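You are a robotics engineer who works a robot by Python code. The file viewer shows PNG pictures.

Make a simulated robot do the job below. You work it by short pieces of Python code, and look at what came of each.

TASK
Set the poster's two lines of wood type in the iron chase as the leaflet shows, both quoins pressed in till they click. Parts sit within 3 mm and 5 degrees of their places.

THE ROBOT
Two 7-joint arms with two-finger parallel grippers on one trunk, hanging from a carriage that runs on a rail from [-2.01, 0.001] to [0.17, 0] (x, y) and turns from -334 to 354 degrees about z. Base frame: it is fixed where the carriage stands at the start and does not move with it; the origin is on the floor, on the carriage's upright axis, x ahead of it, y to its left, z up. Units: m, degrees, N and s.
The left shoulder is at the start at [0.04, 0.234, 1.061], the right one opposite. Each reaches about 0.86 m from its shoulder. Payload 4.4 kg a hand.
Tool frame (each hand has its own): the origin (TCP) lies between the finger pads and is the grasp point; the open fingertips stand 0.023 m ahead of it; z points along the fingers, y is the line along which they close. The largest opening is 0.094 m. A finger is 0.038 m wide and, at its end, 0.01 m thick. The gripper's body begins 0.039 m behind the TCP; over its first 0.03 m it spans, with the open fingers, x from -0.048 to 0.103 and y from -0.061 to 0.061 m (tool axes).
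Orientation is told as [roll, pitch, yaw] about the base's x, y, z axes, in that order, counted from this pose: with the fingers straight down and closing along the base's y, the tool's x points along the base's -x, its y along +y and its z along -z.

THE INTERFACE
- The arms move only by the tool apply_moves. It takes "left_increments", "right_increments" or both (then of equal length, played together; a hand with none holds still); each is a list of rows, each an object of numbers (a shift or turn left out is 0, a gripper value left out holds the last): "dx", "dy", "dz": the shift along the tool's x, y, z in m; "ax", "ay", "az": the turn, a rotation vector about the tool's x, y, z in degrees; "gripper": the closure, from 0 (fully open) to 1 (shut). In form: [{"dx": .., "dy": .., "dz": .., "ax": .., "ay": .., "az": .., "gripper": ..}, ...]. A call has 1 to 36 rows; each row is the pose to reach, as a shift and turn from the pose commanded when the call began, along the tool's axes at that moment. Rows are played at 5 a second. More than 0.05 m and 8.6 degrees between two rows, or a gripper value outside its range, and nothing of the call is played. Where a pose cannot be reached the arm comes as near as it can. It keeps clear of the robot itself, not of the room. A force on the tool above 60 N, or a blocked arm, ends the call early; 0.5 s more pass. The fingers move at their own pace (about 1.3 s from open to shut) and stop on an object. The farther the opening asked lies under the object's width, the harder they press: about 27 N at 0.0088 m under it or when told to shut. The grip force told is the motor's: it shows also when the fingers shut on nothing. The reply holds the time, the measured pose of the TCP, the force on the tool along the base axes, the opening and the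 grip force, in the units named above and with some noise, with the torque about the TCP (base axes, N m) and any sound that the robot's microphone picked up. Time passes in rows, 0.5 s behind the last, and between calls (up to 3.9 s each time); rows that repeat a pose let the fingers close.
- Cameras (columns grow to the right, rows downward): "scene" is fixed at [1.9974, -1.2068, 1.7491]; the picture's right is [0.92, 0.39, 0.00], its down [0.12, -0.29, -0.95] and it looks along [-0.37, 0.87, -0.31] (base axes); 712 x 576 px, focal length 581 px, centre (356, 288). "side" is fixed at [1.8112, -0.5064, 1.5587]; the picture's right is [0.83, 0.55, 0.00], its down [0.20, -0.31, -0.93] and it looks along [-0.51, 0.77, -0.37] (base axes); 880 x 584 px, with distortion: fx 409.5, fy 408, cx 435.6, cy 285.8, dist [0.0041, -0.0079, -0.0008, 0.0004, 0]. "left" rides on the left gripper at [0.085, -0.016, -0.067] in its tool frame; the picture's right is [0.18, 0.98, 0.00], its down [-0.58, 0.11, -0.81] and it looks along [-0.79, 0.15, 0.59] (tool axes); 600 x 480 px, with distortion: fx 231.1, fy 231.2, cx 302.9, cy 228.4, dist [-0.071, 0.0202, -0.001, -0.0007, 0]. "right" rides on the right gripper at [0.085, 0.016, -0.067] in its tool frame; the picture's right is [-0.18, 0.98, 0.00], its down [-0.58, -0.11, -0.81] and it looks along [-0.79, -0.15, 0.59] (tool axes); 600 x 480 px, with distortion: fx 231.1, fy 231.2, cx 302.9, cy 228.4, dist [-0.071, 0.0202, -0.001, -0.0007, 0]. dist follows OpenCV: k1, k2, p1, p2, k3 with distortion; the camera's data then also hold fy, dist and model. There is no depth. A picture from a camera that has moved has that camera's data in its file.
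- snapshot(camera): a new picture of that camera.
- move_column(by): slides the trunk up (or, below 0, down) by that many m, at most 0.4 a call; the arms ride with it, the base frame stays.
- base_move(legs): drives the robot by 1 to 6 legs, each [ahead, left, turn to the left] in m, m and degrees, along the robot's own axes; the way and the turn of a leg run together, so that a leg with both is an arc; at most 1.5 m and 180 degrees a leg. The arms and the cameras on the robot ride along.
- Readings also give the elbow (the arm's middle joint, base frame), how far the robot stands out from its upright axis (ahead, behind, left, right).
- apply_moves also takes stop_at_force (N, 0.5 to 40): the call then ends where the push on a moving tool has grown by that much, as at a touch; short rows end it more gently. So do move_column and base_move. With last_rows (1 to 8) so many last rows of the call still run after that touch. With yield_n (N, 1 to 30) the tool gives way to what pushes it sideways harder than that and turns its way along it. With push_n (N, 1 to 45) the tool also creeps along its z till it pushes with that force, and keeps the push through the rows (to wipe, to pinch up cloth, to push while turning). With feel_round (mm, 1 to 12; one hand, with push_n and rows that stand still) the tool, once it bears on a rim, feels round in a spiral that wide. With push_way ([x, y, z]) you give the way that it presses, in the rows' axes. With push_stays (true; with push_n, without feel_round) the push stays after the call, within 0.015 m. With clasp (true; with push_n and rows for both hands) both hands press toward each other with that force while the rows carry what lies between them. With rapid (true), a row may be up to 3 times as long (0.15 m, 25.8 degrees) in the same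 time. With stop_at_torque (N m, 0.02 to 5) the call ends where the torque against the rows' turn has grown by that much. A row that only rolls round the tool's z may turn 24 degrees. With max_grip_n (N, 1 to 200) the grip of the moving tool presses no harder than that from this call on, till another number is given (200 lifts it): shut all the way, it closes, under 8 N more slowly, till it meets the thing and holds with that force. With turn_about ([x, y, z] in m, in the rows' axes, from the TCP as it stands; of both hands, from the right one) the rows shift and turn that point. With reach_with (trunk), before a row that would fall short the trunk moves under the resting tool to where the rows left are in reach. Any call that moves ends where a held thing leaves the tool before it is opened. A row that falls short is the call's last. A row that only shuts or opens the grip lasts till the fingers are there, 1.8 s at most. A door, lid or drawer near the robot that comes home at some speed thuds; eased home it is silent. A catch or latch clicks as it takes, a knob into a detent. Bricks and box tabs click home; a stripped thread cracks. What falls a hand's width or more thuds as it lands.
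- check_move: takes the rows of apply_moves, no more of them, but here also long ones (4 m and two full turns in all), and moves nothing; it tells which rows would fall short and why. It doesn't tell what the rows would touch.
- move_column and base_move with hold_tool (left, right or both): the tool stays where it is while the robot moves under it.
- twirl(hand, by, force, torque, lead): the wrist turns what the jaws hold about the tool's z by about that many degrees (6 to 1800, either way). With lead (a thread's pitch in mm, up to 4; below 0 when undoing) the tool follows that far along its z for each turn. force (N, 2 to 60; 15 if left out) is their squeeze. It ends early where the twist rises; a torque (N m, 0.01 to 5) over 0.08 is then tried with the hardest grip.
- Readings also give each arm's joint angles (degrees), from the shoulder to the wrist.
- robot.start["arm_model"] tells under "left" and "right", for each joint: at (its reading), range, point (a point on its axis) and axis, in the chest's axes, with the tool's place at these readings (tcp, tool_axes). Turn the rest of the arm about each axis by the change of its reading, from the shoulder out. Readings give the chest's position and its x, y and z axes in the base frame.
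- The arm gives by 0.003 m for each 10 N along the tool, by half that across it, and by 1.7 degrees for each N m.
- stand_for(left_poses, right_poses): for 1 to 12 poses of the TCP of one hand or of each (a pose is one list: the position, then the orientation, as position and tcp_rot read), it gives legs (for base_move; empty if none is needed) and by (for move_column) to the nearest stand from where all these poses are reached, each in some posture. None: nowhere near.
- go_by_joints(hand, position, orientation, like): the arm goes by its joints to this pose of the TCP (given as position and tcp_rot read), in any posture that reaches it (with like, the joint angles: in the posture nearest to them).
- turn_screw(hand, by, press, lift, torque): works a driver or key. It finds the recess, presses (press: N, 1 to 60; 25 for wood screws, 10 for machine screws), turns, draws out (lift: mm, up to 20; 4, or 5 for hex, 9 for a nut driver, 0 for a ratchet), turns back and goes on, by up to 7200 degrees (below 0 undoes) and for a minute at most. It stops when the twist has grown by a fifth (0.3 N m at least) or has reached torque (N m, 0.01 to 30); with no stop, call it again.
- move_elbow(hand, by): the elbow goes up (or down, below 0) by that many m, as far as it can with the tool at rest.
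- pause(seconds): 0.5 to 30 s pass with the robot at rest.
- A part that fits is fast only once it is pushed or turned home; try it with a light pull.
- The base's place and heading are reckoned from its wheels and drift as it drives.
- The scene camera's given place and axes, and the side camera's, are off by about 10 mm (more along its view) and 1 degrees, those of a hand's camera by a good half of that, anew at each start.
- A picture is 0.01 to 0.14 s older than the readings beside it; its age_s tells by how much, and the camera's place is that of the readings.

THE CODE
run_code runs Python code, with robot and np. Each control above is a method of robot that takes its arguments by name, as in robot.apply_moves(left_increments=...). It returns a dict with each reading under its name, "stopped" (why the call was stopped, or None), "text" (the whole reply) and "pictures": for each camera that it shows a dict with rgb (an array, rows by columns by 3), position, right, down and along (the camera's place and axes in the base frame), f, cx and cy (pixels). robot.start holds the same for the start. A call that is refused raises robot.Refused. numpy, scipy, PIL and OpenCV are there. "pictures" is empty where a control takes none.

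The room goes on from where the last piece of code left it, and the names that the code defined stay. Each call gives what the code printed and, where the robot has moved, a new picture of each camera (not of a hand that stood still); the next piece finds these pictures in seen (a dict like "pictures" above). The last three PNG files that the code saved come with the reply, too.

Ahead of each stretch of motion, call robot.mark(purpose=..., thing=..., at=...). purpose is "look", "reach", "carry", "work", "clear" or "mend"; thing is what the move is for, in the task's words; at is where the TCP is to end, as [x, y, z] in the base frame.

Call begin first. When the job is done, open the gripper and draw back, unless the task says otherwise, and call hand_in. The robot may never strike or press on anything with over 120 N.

Request:
begin()

```text
The code runs in /workdir/runs/start0.
t: 0.0
left_position: [0.3662, 0.3426, 1.1265]
left_tcp_rot: [0.0, 0.0, -0.1]
left_contact_force: [0.4, -0.2, 0.3]
left_wrist_torque: [-0.07, 0.02, 0.0]
left_gripper_width: 0.094
left_finger_force: 0.0
left_joint angles: [114.8, 68.3, -78.0, 118.8, 117.0, -115.2, 57.6]
left_elbow: [0.1866, 0.5717, 1.1376]
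right_position: [0.5768, -0.054, 1.0914]
right_tcp_rot: [-0.1, 0.0, 0.0]
right_contact_force: [-0.2, -0.4, 0.0]
right_wrist_torque: [0.03, 0.01, 0.03]
right_gripper_width: 0.094
right_finger_force: 0.1
right_joint angles: [96.5, 14.1, -67.2, 74.1, 89.5, -115.2, 61.1]
right_elbow: [0.4073, -0.2944, 1.1115]
trunk travel left (down, up): [-0.198, 0.572]
robot x, y, heading: [-0.0005, 0.0032, 0.0]
stands out: [0.629, 0.094, 0.645, 0.379]
chest position: [-0.0004, -0.0, 1.0612]
chest axes: [[1.0, 0.0, 0.0], [0.0, 1.0, 0.0], [0.0, 0.0, 1.0]]
at 0 s; pictures: scene, right, left, side
```

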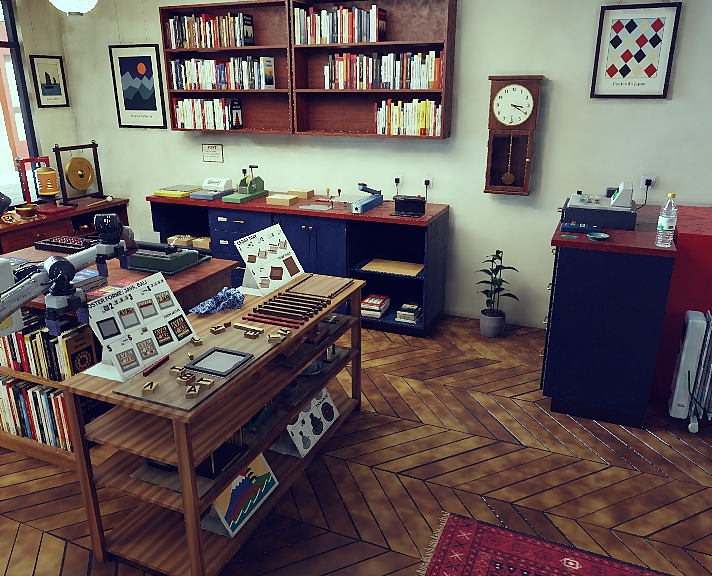

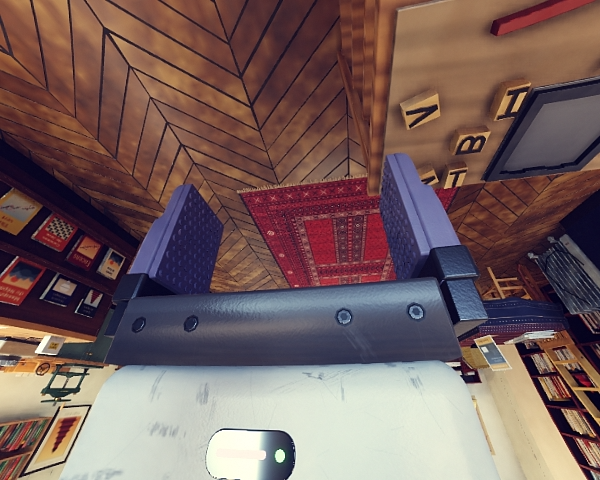

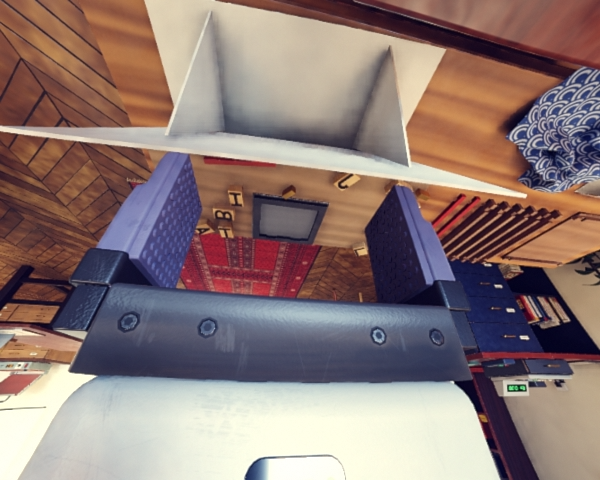

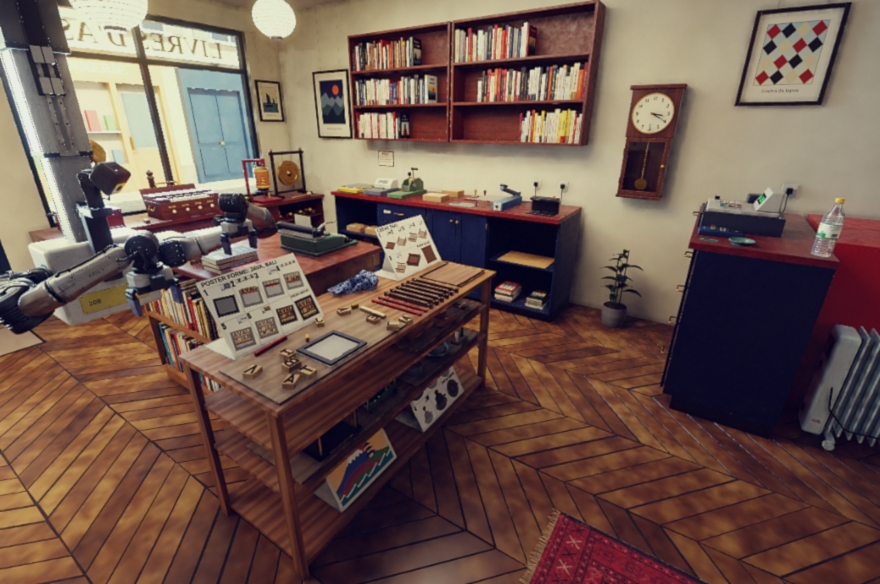

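```python
import cv2, numpy as np
from PIL import Image
print(robot.start.keys())
P=robot.start['pictures']
for k,v in P.items():
    print(k,{a:(b if a!='rgb' else b.shape) for a,b in v.items()})
print(robot.start['arm_model'])
def crop(p,box,s,name):
    im=Image.fromarray(p['rgb'] if isinstance(p,dict) else p).crop(box)
    im=im.resize((int(im.width*s),int(im.height*s)),Image.LANCZOS); im.save(name)
crop(P['scene'],(70,260,220,390),7,'a.png')
crop(P['side'],(185,245,335,370),7,'b.png')
crop(P['scene'],(110,270,360,420),5,'c.png')
```

```text
dict_keys(['stopped', 'text', 't', 'left_position', 'left_tcp_rot', 'left_contact_force', 'left_wrist_torque', 'left_gripper_width', 'left_finger_force', 'left_joint angles', 'left_elbow', 'right_position', 'right_tcp_rot', 'right_contact_force', 'right_wrist_torque', 'right_gripper_width', 'right_finger_force', 'right_joint angles', 'right_elbow', 'trunk travel left (down, up)', 'robot x, y, heading', 'stands out', 'chest position', 'chest axes', 'pictures', 'arm_model'])
scene {'position': array([ 1.9974, -1.2068,  1.7491]), 'right': array([0.9188, 0.3947, 0.    ]), 'down': array([ 0.124 , -0.2888, -0.9493]), 'along': array([-0.3746,  0.8723, -0.3143]), 'f': 580.6, 'cx': 356.0, 'cy': 288.0, 'age_s': 0.076, 'rgb': (576, 712, 3)}
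right {'position': array([ 0.4916, -0.0403,  1.1576]), 'right': array([1.843e-01, 9.828e-01, 7.000e-04]), 'down': array([ 0.5805, -0.1094,  0.8069]), 'along': array([ 0.7931, -0.1483, -0.5908]), 'f': 231.1, 'cx': 302.9, 'cy': 228.4, 'fy': 231.2, 'dist': array([-0.071 ,  0.0202, -0.001 , -0.0007,  0.    ]), 'model': 'radial', 'age_s': 0.084, 'rgb': (480, 600, 3)}
left {'position': array([0.2828, 0.327 , 1.1935]), 'right': array([-1.850e-01,  9.827e-01,  3.000e-04]), 'down': array([0.5818, 0.1093, 0.8059]), 'along': array([ 0.792 ,  0.1493, -0.5921]), 'f': 231.1, 'cx': 302.9, 'cy': 228.4, 'fy': 231.2, 'dist': array([-0.071 ,  0.0202, -0.001 , -0.0007,  0.    ]), 'model': 'radial', 'age_s': 0.083, 'rgb': (480, 600, 3)}
side {'position': array([ 1.8112, -0.5064,  1.5587]), 'right': array([0.8336, 0.5523, 0.    ]), 'down': array([ 0.2039, -0.3077, -0.9294]), 'along': array([-0.5133,  0.7748, -0.3691]), 'f': 409.5, 'cx': 435.6, 'cy': 285.8, 'fy': 408.0, 'dist': array([ 0.0041, -0.0079, -0.0008,  0.0004,  0.    ]), 'model': 'radial', 'age_s': 0.077, 'rgb': (584, 880, 3)}
{'left': {'at': [114.76, 68.29, -77.95, 118.77, 116.97, -115.17, 57.64], 'range': [[-66.0, 170.0], [-23.0, 147.0], [-147.0, 147.0], [2.0, 144.0], [-164.0, 164.0], [-115.0, 115.0], [-172.0, 172.0]], 'point': [[0.04, 0.1614, 0.0], [0.04, 0.2344, 0.0], [0.0777, 0.3387, 0.0174], [0.1889, 0.571, 0.0759], [0.2597, 0.5114, 0.133], [0.367, 0.3422, 0.2271], [0.367, 0.3422, 0.1721]], 'axis': [[0.0, -1.0, 0.0], [-0.4189, 0.0, 0.908], [-0.3359, -0.9291, -0.155], [0.5857, -0.0772, -0.8068], [-0.4849, 0.7643, -0.4251], [-0.8445, -0.5356, 0.0003], [0.0003, 0.0, 1.0]], 'slides': [False, False, False, False, False, False, False], 'tcp': [0.367, 0.3422, 0.0651], 'tool_axes': [[-1.0, -0.0003, 0.0003], [-0.0003, 1.0, 0.0], [-0.0003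, 0.0, -1.0]]}, 'right': {'at': [96.48, 14.11, -67.17, 74.08, 89.51, -115.17, 61.12], 'range': [[-66.0, 170.0], [-23.0, 147.0], [-147.0, 147.0], [2.0, 144.0], [-164.0, 164.0], [-115.0, 115.0], [-172.0, 172.0]], 'point': [[0.04, -0.1614, 0.0], [0.04, -0.2343, 0.0], [0.1483, -0.2617, 0.0123], [0.4065, -0.2977, 0.0539], [0.4794, -0.2301, 0.0979], [0.5762, -0.0547, 0.192], [0.5762, -0.0547, 0.137]], 'axis': [[0.0, -1.0, 0.0], [0.1129, 0.0, -0.9936], [0.9636, -0.2438, 0.1095], [-0.198, -0.3763, 0.9051], [0.437, 0.7927, 0.4251], [0.8757, -0.4829, 0.0003], [0.0002, -0.0003, -1.0]], 'slides': [False, False, False, False, False, False, False], 'tcp': [0.5762, -0.0547, 0.03], 'tool_axes': [[-1.0, -0.0001, -0.0002], [-0.0001, 1.0, -0.0003], [0.0002, -0.0003, -1.0]]}}
at 0 s; pictures: a.png, b.png, c.png
```

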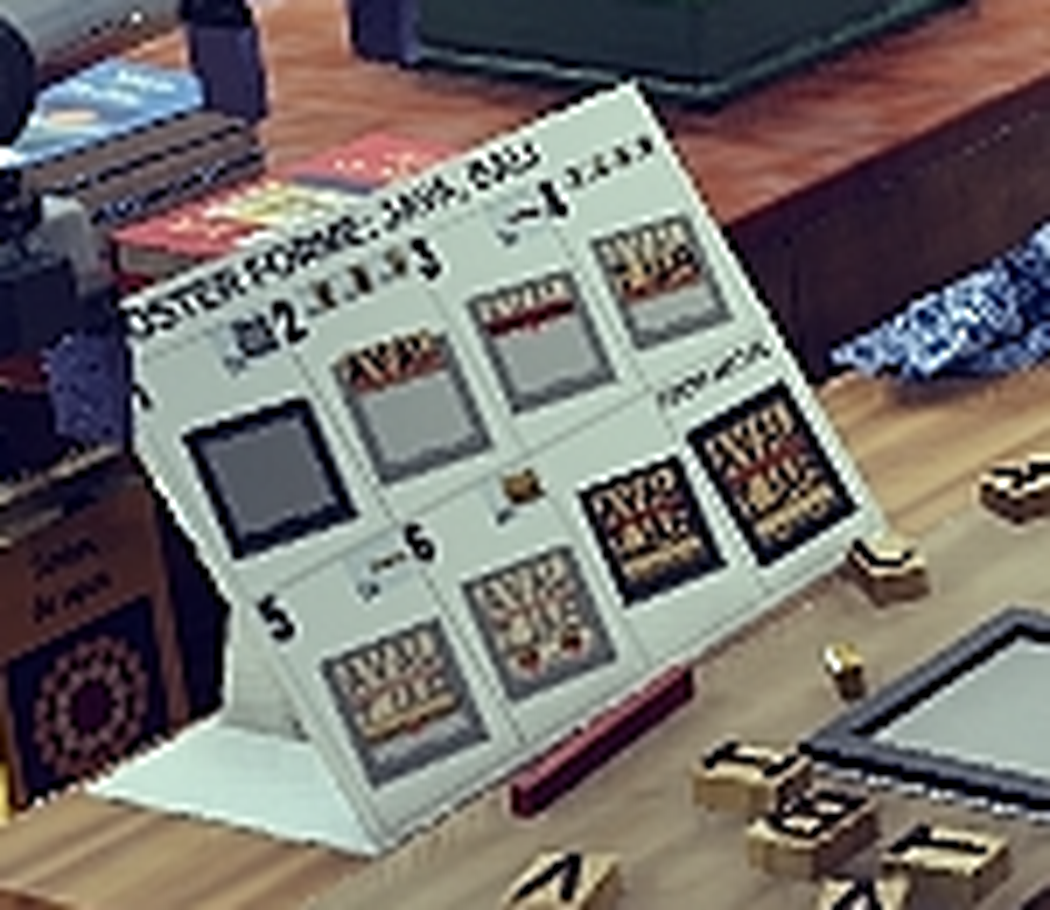

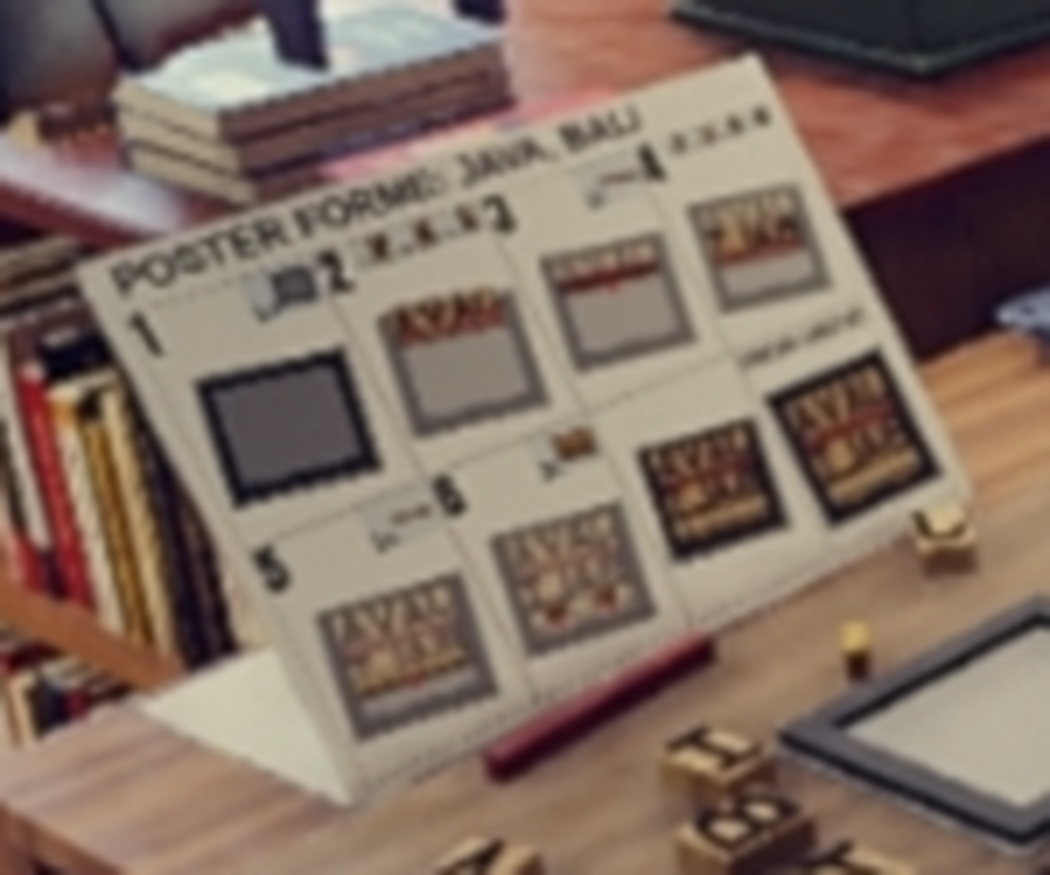

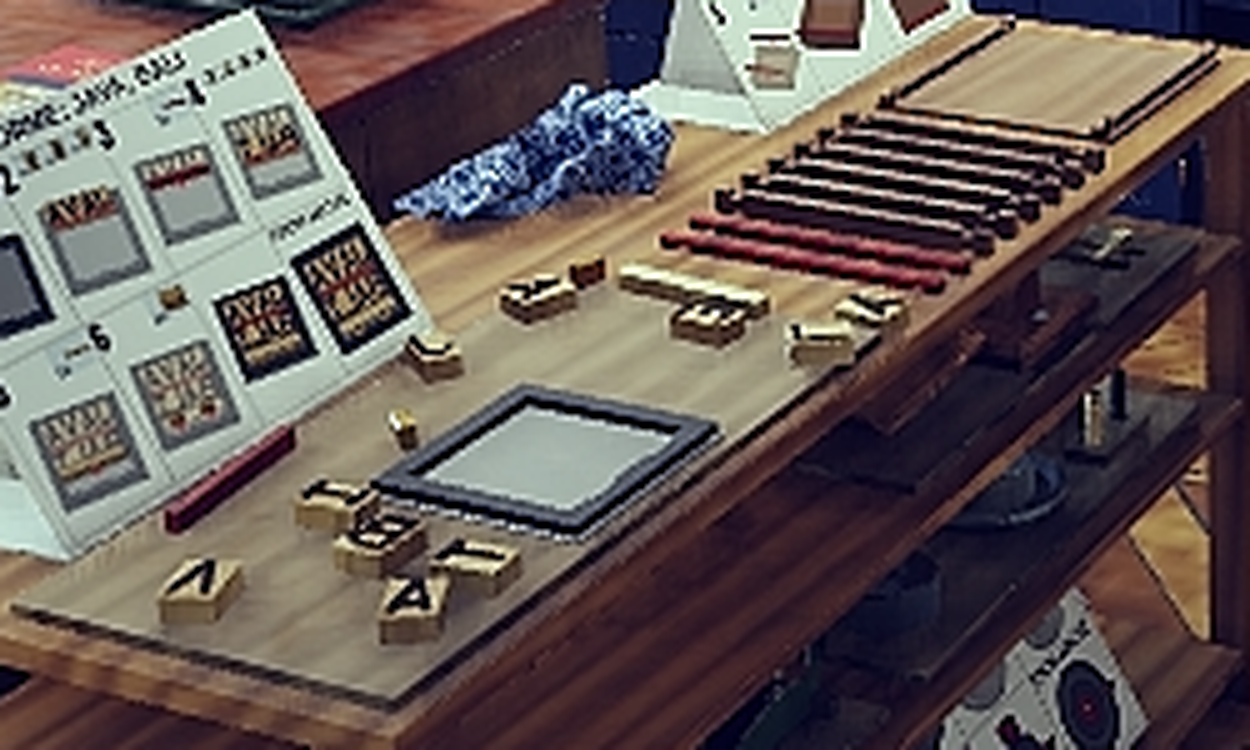

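```python
def Kof(p): return np.array([[p['f'],0,p['cx']],[0,p.get('fy',p['f']),p['cy']],[0,0,1.]])
def Dof(p): return np.array(p.get('dist',np.zeros(5)),float)
def Rof(p): return np.array([p['right'],p['down'],p['along']],float)
def rays(p,uv):
    uv=np.array(uv,float).reshape(-1,1,2)
    n=cv2.undistortPointsIter(uv,Kof(p),Dof(p),None,None,(cv2.TERM_CRITERIA_COUNT|cv2.TERM_CRITERIA_EPS,100,1e-9)).reshape(-1,2)
    d=np.c_[n,np.ones(len(n))]@Rof(p)
    return d/np.linalg.norm(d,axis=1,keepdims=True)
def onz(p,uv,z):
    d=rays(p,uv); o=np.array(p['position'])
    return o+d*((z-o[2])/d[:,2])[:,None]
def proj(p,X):
    X=np.array(X,float).reshape(-1,3)
    c=(X-np.array(p['position']))@Rof(p).T
    x=c[:,0]/c[:,2]; y=c[:,1]/c[:,2]; k1,k2,p1,p2,k3=Dof(p)
    r2=x*x+y*y; s=1+k1*r2+k2*r2*r2+k3*r2**3
    xd=x*s+2*p1*x*y+p2*(r2+2*x*x); yd=y*s+p1*(r2+2*y*y)+2*p2*x*y
    K=Kof(p); uv=np.c_[K[0,0]*xd+K[0,2],K[1,1]*yd+K[1,2]]
    uv[c[:,2]<=0.005]=-1e4
    return uv
def tri(obs):
    A=np.zeros((3,3));b=np.zeros(3)
    for p,uv in obs:
        d=rays(p,uv)[0];M=np.eye(3)-np.outer(d,d);A+=M;b+=M@np.array(p['position'])
    X=np.linalg.solve(A,b)
    return X,[np.round(proj(p,X)[0]-uv,1) for p,uv in obs]
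def snap(cam,n=1):
    ims=[]
    for i in range(n):
        r=robot.snapshot(camera=cam); p=r['pictures'][cam]; ims.append(p['rgb'].astype(np.float32))
    p=dict(p); p['rgbf']=np.mean(ims,0); p['rgb']=np.clip(p['rgbf']+.5,0,255).astype(np.uint8)
    return p
r=robot.snapshot(camera='scene'); print(r['text'])
S0={c:snap(c,8) for c in ['scene','side','left','right']}
print(robot.snapshot(camera='scene')['text'])
crop(S0['scene'],(70,260,220,390),8,'a.png')
crop(S0['side'],(185,245,335,370),8,'b.png')
crop(S0['right'],(360,0,600,220),5,'c.png')
```

```text
taken
taken
at 0 s; pictures: a.png, b.png, c.png
```

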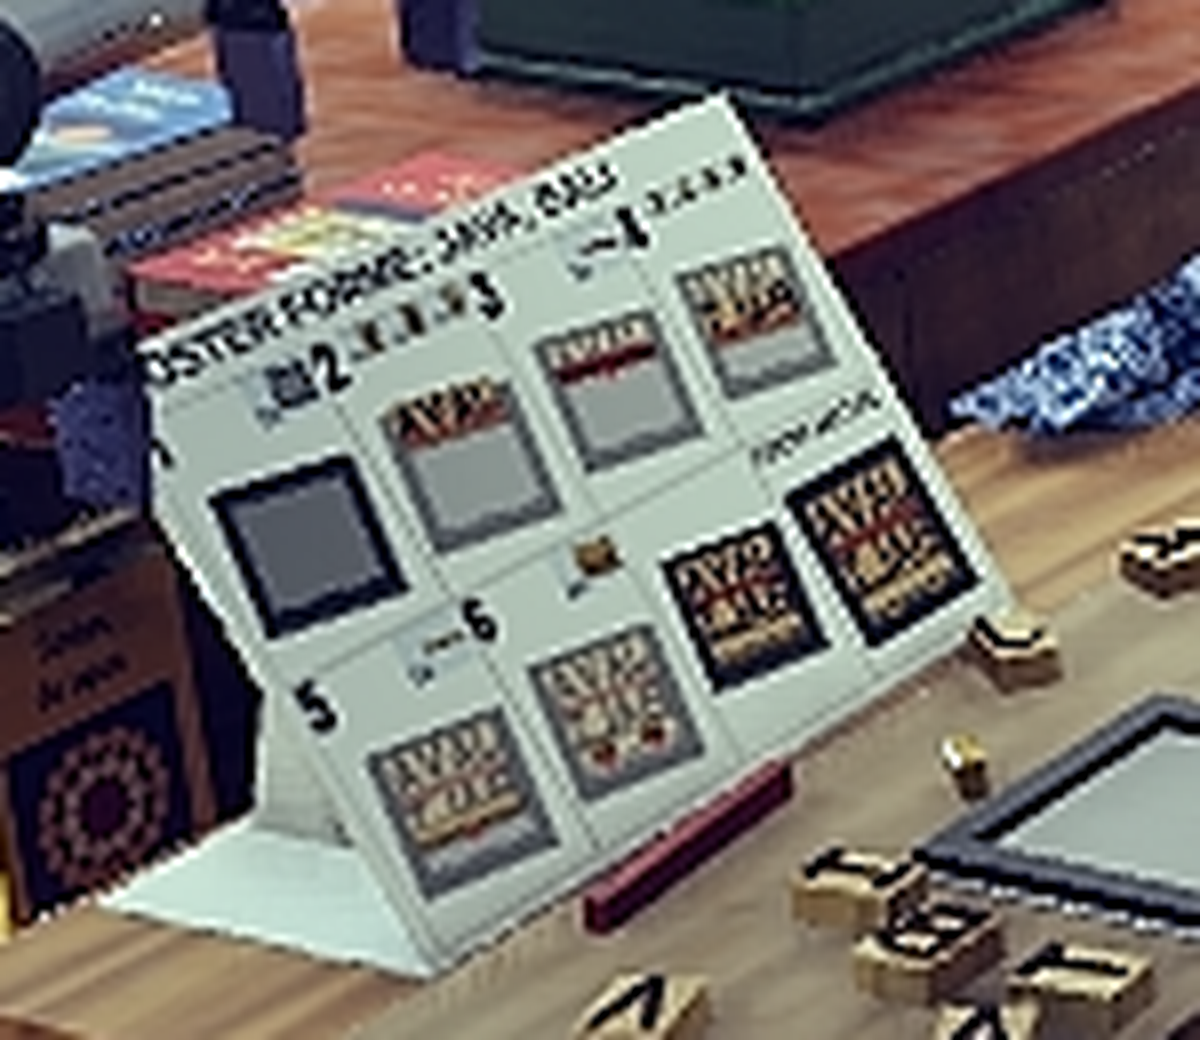

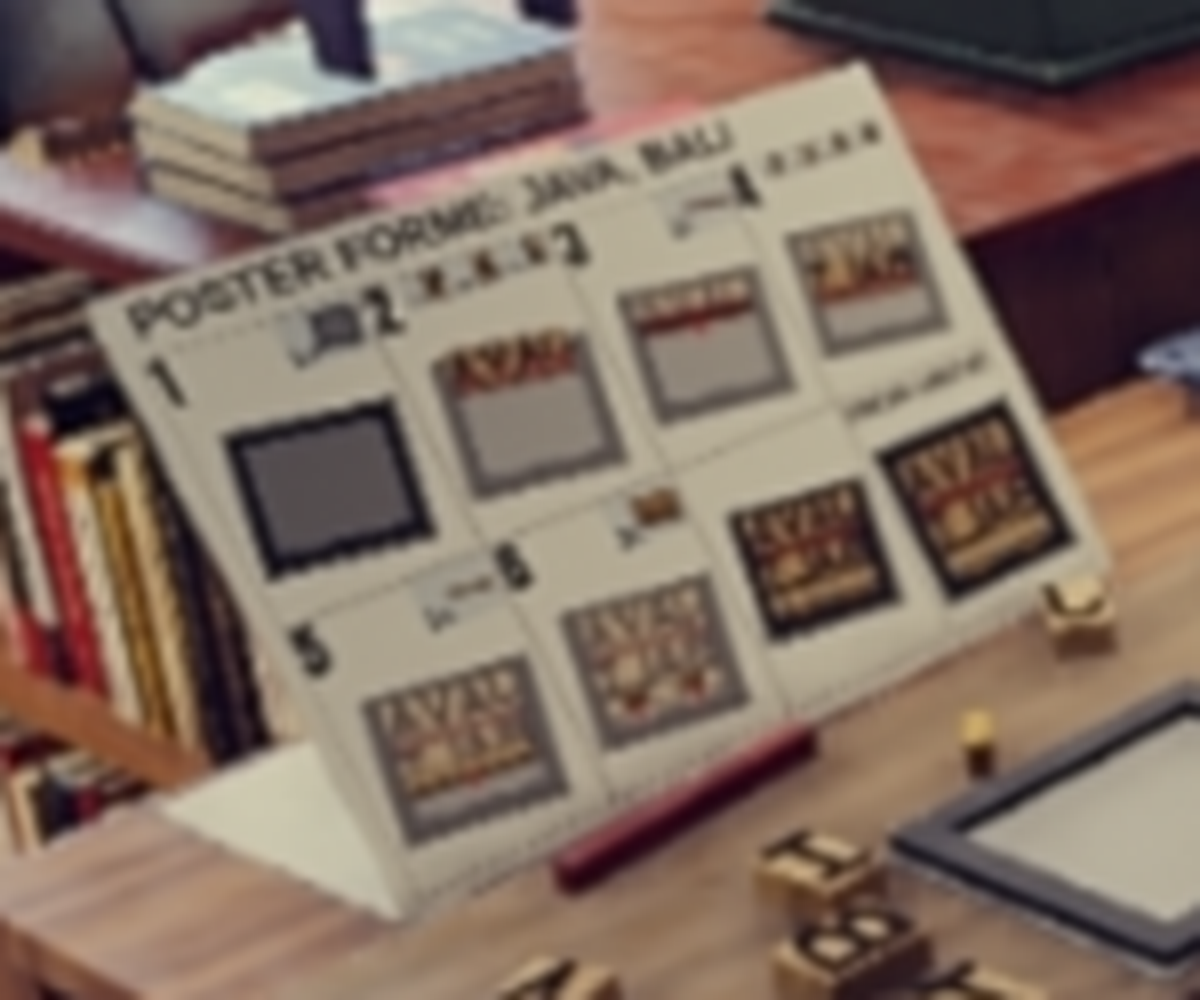

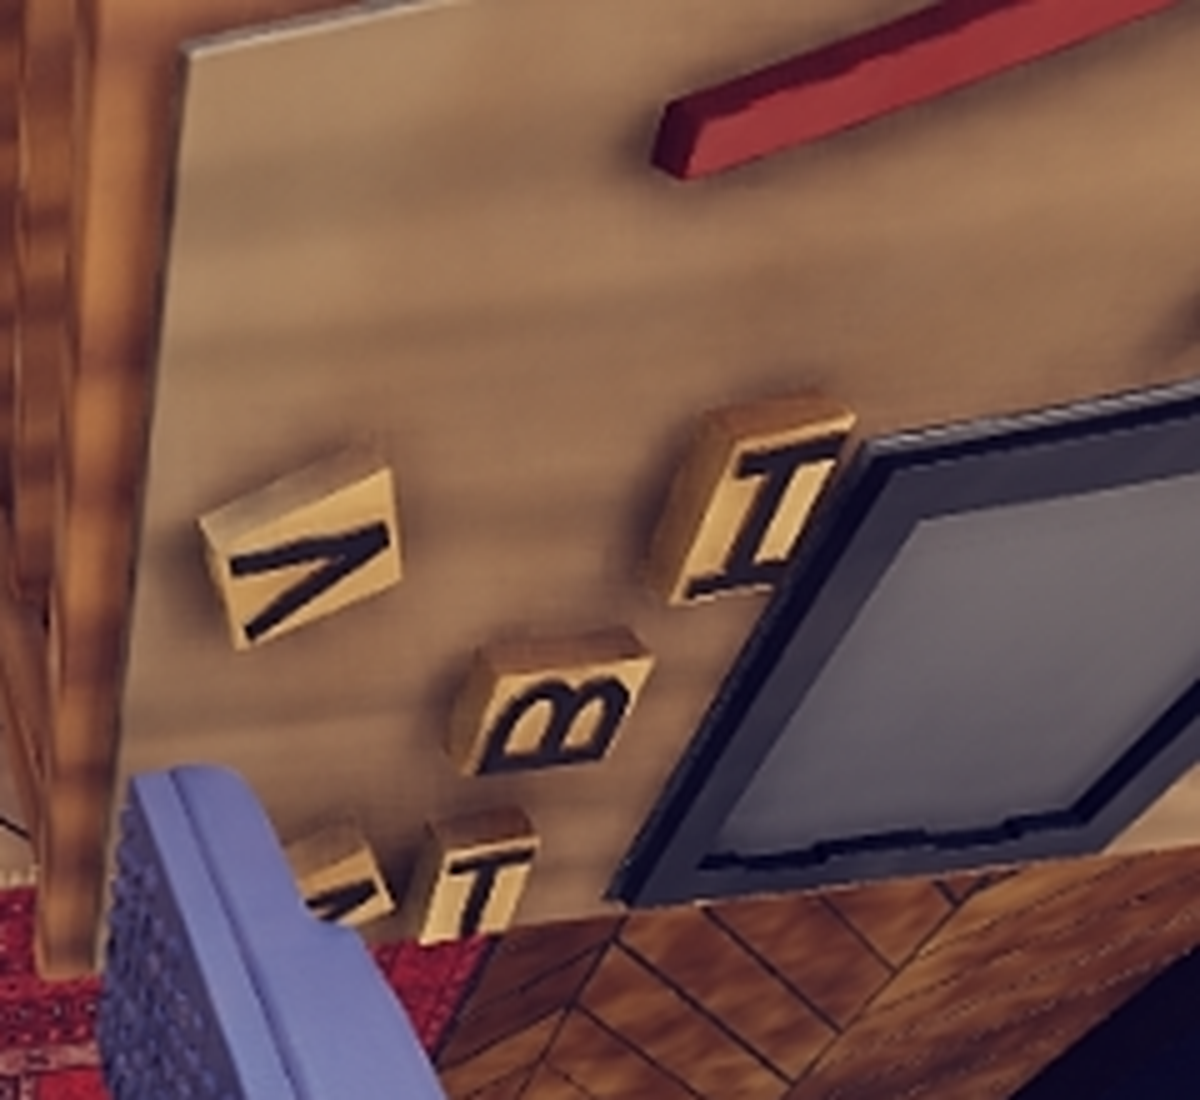

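```python
crop(S0['scene'],(105,310,305,420),7,'a.png')
crop(S0['side'],(210,290,430,410),7,'b.png')
crop(S0['left'],(170,140,420,270),6,'c.png')
```

```text
at 0 s; pictures: a.png, b.png, c.png
```

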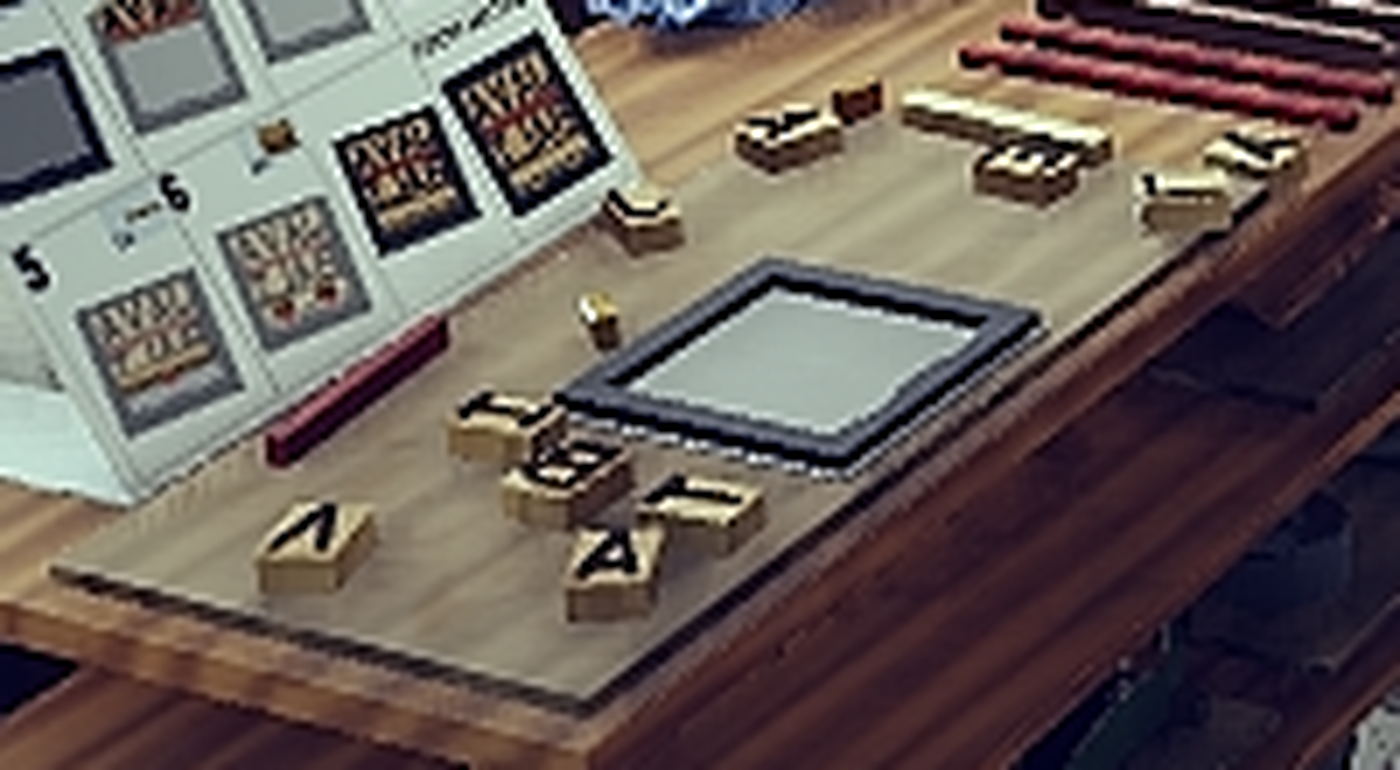

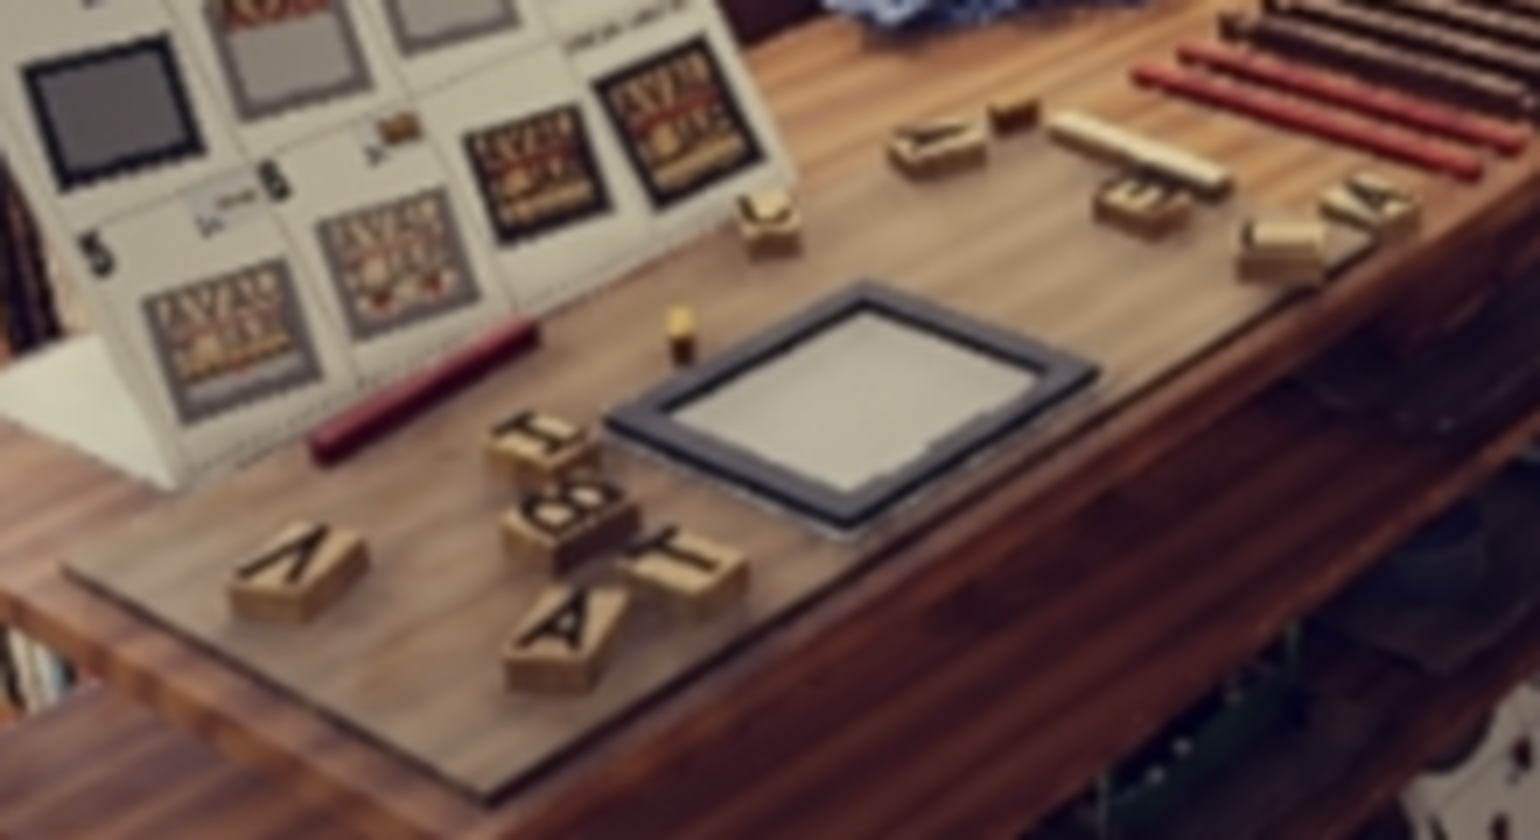

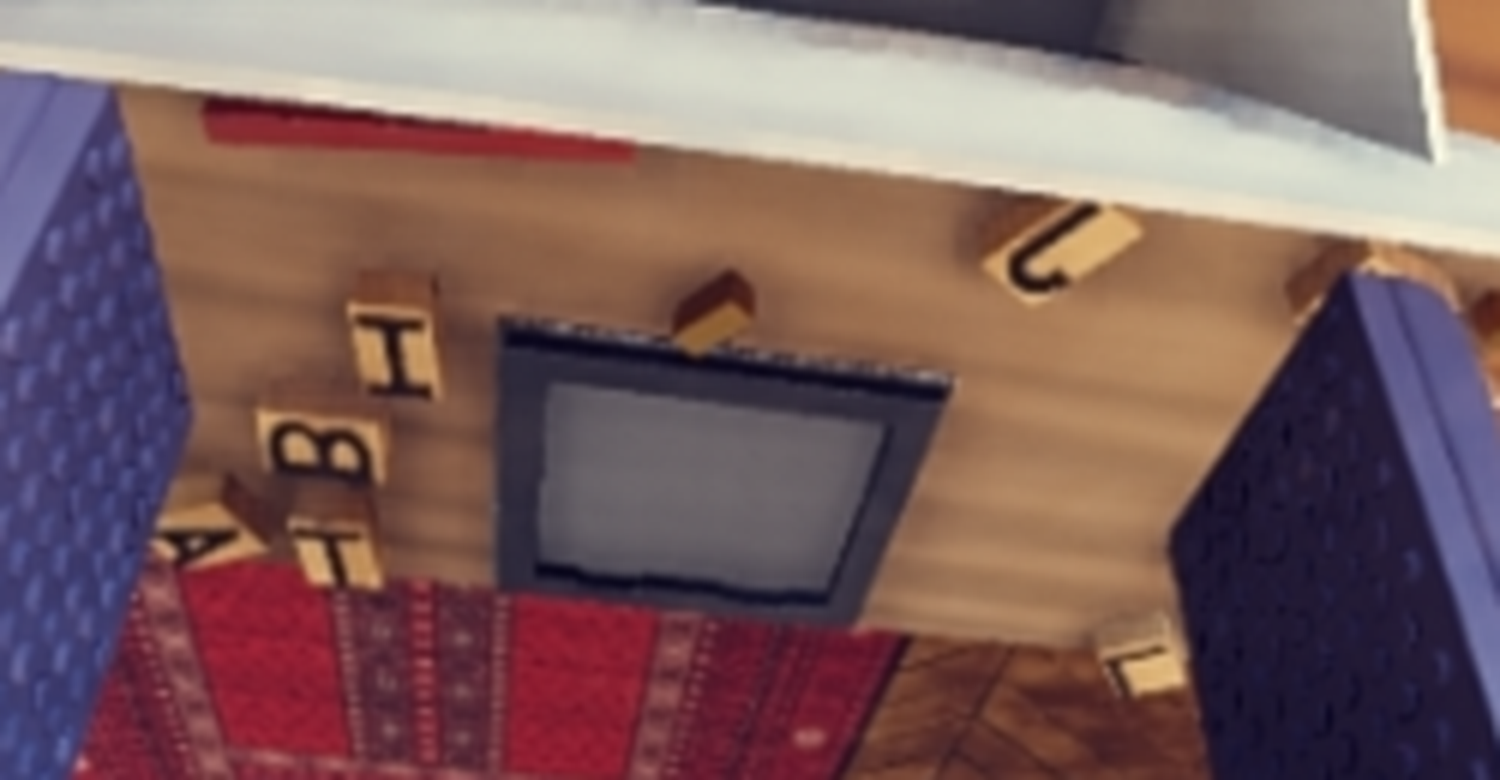

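```python
def U(o,s,x,y): return np.array([o[0]+x/s-.5,o[1]+y/s-.5])
sc=lambda x,y:(S0['scene'],U((105,310),7,x,y))
sd=lambda x,y:(S0['side'],U((210,290),7,x,y))
lf=lambda x,y:(S0['left'],U((170,140),6,x,y))
rt=lambda x,y:(S0['right'],U((360,0),5,x,y))
np.set_printoptions(precision=4,suppress=True,linewidth=160)
pts={'C1':[sc(556,395),sd(603,415),lf(500,345),rt(878,470)],
'C2':[sc(768,258),sd(865,280),lf(950,400)],
'C3':[sc(1042,315),sd(1100,368),lf(858,628),rt(1103,852)],
'C4':[sc(845,458),sd(848,518),lf(497,592),rt(628,905)],
'board1':[sc(50,566),sd(62,563),rt(188,55)],
'Bc':[sc(570,462),sd(572,505),lf(322,448),rt(560,720)],
'Ic':[sc(507,412),sd(542,437),lf(394,353),rt(765,520)],
'Vc':[sc(316,530),sd(300,555),rt(305,560)],
'Jc':[sc(642,205),sd(770,208),lf(1065,245)],
'leafTL':[(S0['side'],U((185,245),8,85,305)),(S0['left'],np.array([-2,128]))],
'leafTR':[(S0['scene'],U((70,260),8,725,92)),(S0['side'],U((185,245),8,862,62)),(S0['left'],np.array([526,196]))],
'leafBL':[sc(135,503),sd(172,490)],
}
for k,o in pts.items(): print(k,*tri(o))
```

```text
C1 [0.6904 0.2792 0.8164] [array([0.5, 4.2]), array([-0.6, -1.6]), array([-2.2,  0.6]), array([11. , -0.9])]
C2 [0.6852 0.4645 0.8185] [array([0.4, 3.3]), array([-0.2, -3.1]), array([-0.1,  0.4])]
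C3 [0.8655 0.4606 0.8156] [array([0.6, 4.1]), array([-0. , -2.1]), array([-1.9,  0.3]), array([8.6, 0.1])]
C4 [0.8655 0.281  0.8156] [array([0.3, 4.2]), array([-0.7, -1.6]), array([-1.4,  0.2]), array([6.1, 1.6])]
board1 [0.5678 0.0602 0.8064] [array([0.5, 3.1]), array([-1.3, -2.5]), array([2.8, 1.4])]
Bc [0.7572 0.2082 0.8252] [array([0.5, 4.3]), array([-0.7, -2.1]), array([-1.7,  0.7]), array([6.3, 0.3])]
Ic [0.6931 0.241  0.8256] [array([0.8, 4. ]), array([-0.6, -2.2]), array([-1.8,  0.9]), array([ 7.1, -1.2])]
Vc [0.6884 0.1069 0.8264] [array([0.1, 3.5]), array([-1.7, -1.9]), array([4.7, 2.2])]
Jc [0.5896 0.4801 0.8288] [array([0.5, 3. ]), array([-0.6, -2.5]), array([0.5, 0.9])]
leafTL [0.4008 0.1316 1.0485] [array([0.8, 0.3]), array([-6.7, -1.4])]
leafTR [0.3825 0.5471 1.0613] [array([0.4, 3.7]), array([-0.6, -2.6]), array([4., 4.])]
leafBL [0.566  0.1203 0.8139] [array([1.1, 2.2]), array([-0.8, -2.2])]
at 0 s; pictures: none, as the robot has not moved
```

```python
from scipy.spatial.transform import Rotation as Rot
from scipy.optimize import least_squares
def adj(p,d):
    q=dict(p); R=Rot.from_rotvec(d[:3]).as_matrix()
    for k in ['right','down','along']: q[k]=R@np.array(p[k])
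    q['position']=np.array(p['position'])+d[3:6]; return q
cams=['scene','side','left','right']
names=[k for k in pts if not k.startswith('leaf')]+['leafTR']
X0=np.array([tri(pts[k])[0] for k in names])
def camname(p): return [c for c in cams if S0[c] is p][0]
def res(v):
    C={c:adj(S0[c],v[6*i:6*i+6]) for i,c in enumerate(cams)}
    X=v[24:].reshape(-1,3); r=[]
    for k,x in zip(names,X):
        for p,uv in pts[k]: r+=list((proj(C[camname(p)],x)[0]-uv)/0.6)
    for i,c in enumerate(cams):
        s=1 if i<2 else .55
        r+=list(v[6*i:6*i+3]/np.radians(.7*s))+list(v[6*i+3:6*i+6]/(.007*s))
    return np.array(r)
sol=least_squares(res,np.r_[np.zeros(24),X0.ravel()],loss='soft_l1')
C0={c:adj(S0[c],sol.x[6*i:6*i+6]) for i,c in enumerate(cams)}
for i,c in enumerate(cams): print(c,np.degrees(sol.x[6*i:6*i+3]),sol.x[6*i+3:6*i+6])
for k,x in zip(names,sol.x[24:].reshape(-1,3)): print(k,x)
print(np.round(sol.fun[:-24]*.6,1))
def top(p,x0,x1,y0,y1,z,ppm=2000,grid=0.05,name=None):
    # picture: right = +y, down = +x (as seen by the leaflet's reader)
    ys=np.arange(y0,y1,1/ppm); xs=np.arange(x0,x1,1/ppm)
    Y,X=np.meshgrid(ys,xs)
    uv=proj(p,np.c_[X.ravel(),Y.ravel(),np.full(X.size,z)]).astype(np.float32)
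    im=cv2.remap(p['rgb'],uv[:,0].reshape(X.shape),uv[:,1].reshape(X.shape),cv2.INTER_CUBIC)
    if grid:
        for g in np.arange(np.ceil(x0/grid-1e-6)*grid,x1,grid):
            r=int(round((g-x0)*ppm)); cv2.line(im,(0,r),(14,r),(0,255,255),1); cv2.putText(im,'%.2f'%g,(16,r+4),0,.45,(0,255,255),1)
            for h in np.arange(np.ceil(y0/grid-1e-6)*grid,y1,grid):
                cv2.drawMarker(im,(int(round((h-y0)*ppm)),r),(0,255,255),cv2.MARKER_CROSS,6,1)
        for h in np.arange(np.ceil(y0/grid-1e-6)*grid,y1,grid):
            c=int(round((h-y0)*ppm)); cv2.line(im,(c,0),(c,10),(0,255,255),1); cv2.putText(im,'%.2f'%h,(c-16,24),0,.45,(0,255,255),1)
    if name: Image.fromarray(im).save(name)
    return im
top(C0['side'],.5,.95,0,.85,.825,1800,name='a.png');top(C0['scene'],.5,.95,0,.85,.825,1800,name='b.png');
crop(S0['side'],(0,100,400,420),3.5,'c.png')
```

```text
scene [-0.3271 -0.4106 -0.0382] [-0.0002  0.0004 -0.0022]
side [ 0.2181 -0.1269 -0.0049] [ 0.0017 -0.0037  0.0013]
left [-0.1359  0.1606 -0.059 ] [ 0.0015 -0.0009 -0.0022]
right [ 0.1244 -0.0488  0.4586] [-0.0021  0.002   0.0027]
C1 [0.6923 0.2805 0.8078]
C2 [0.6899 0.4635 0.8092]
C3 [0.8669 0.4637 0.8092]
C4 [0.8675 0.2827 0.8084]
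board1 [0.5667 0.0645 0.793 ]
Bc [0.7594 0.2095 0.818 ]
Ic [0.6945 0.243  0.819 ]
Vc [0.6894 0.1101 0.8153]
Jc [0.5938 0.4791 0.8185]
leafTR [0.3851 0.5475 1.0518]
[-0.1  0.4  0.   0.6 -0.4 -0.3  0.5  0.4  0.   0.1  0.2 -0.3 -0.1 -0.1  0.  -0.2  0.4 -0.5 -0.3  0.  -0.1 -0.3 -0.2  0.1 -0.1  0.3  0.1 -0.3  0.2  0.5  0.2
 -0.2  0.2 -0.  -0.2 -0.1 -0.   0.2 -0.1 -0.2  0.1  0.2 -0.1 -0.1  0.2 -0.4 -0.  -0.6  0.3  0.4 -0.6 -0.4 -0.1  0.1 -0.4  0.5  0.3  0.1  0.  -0.1 -0.2  0.3
  0.1  0.1 -0.1  0.   0.1 -0.1 -0.  -0. ]
at 0 s; pictures: a.png, b.png, c.png
```

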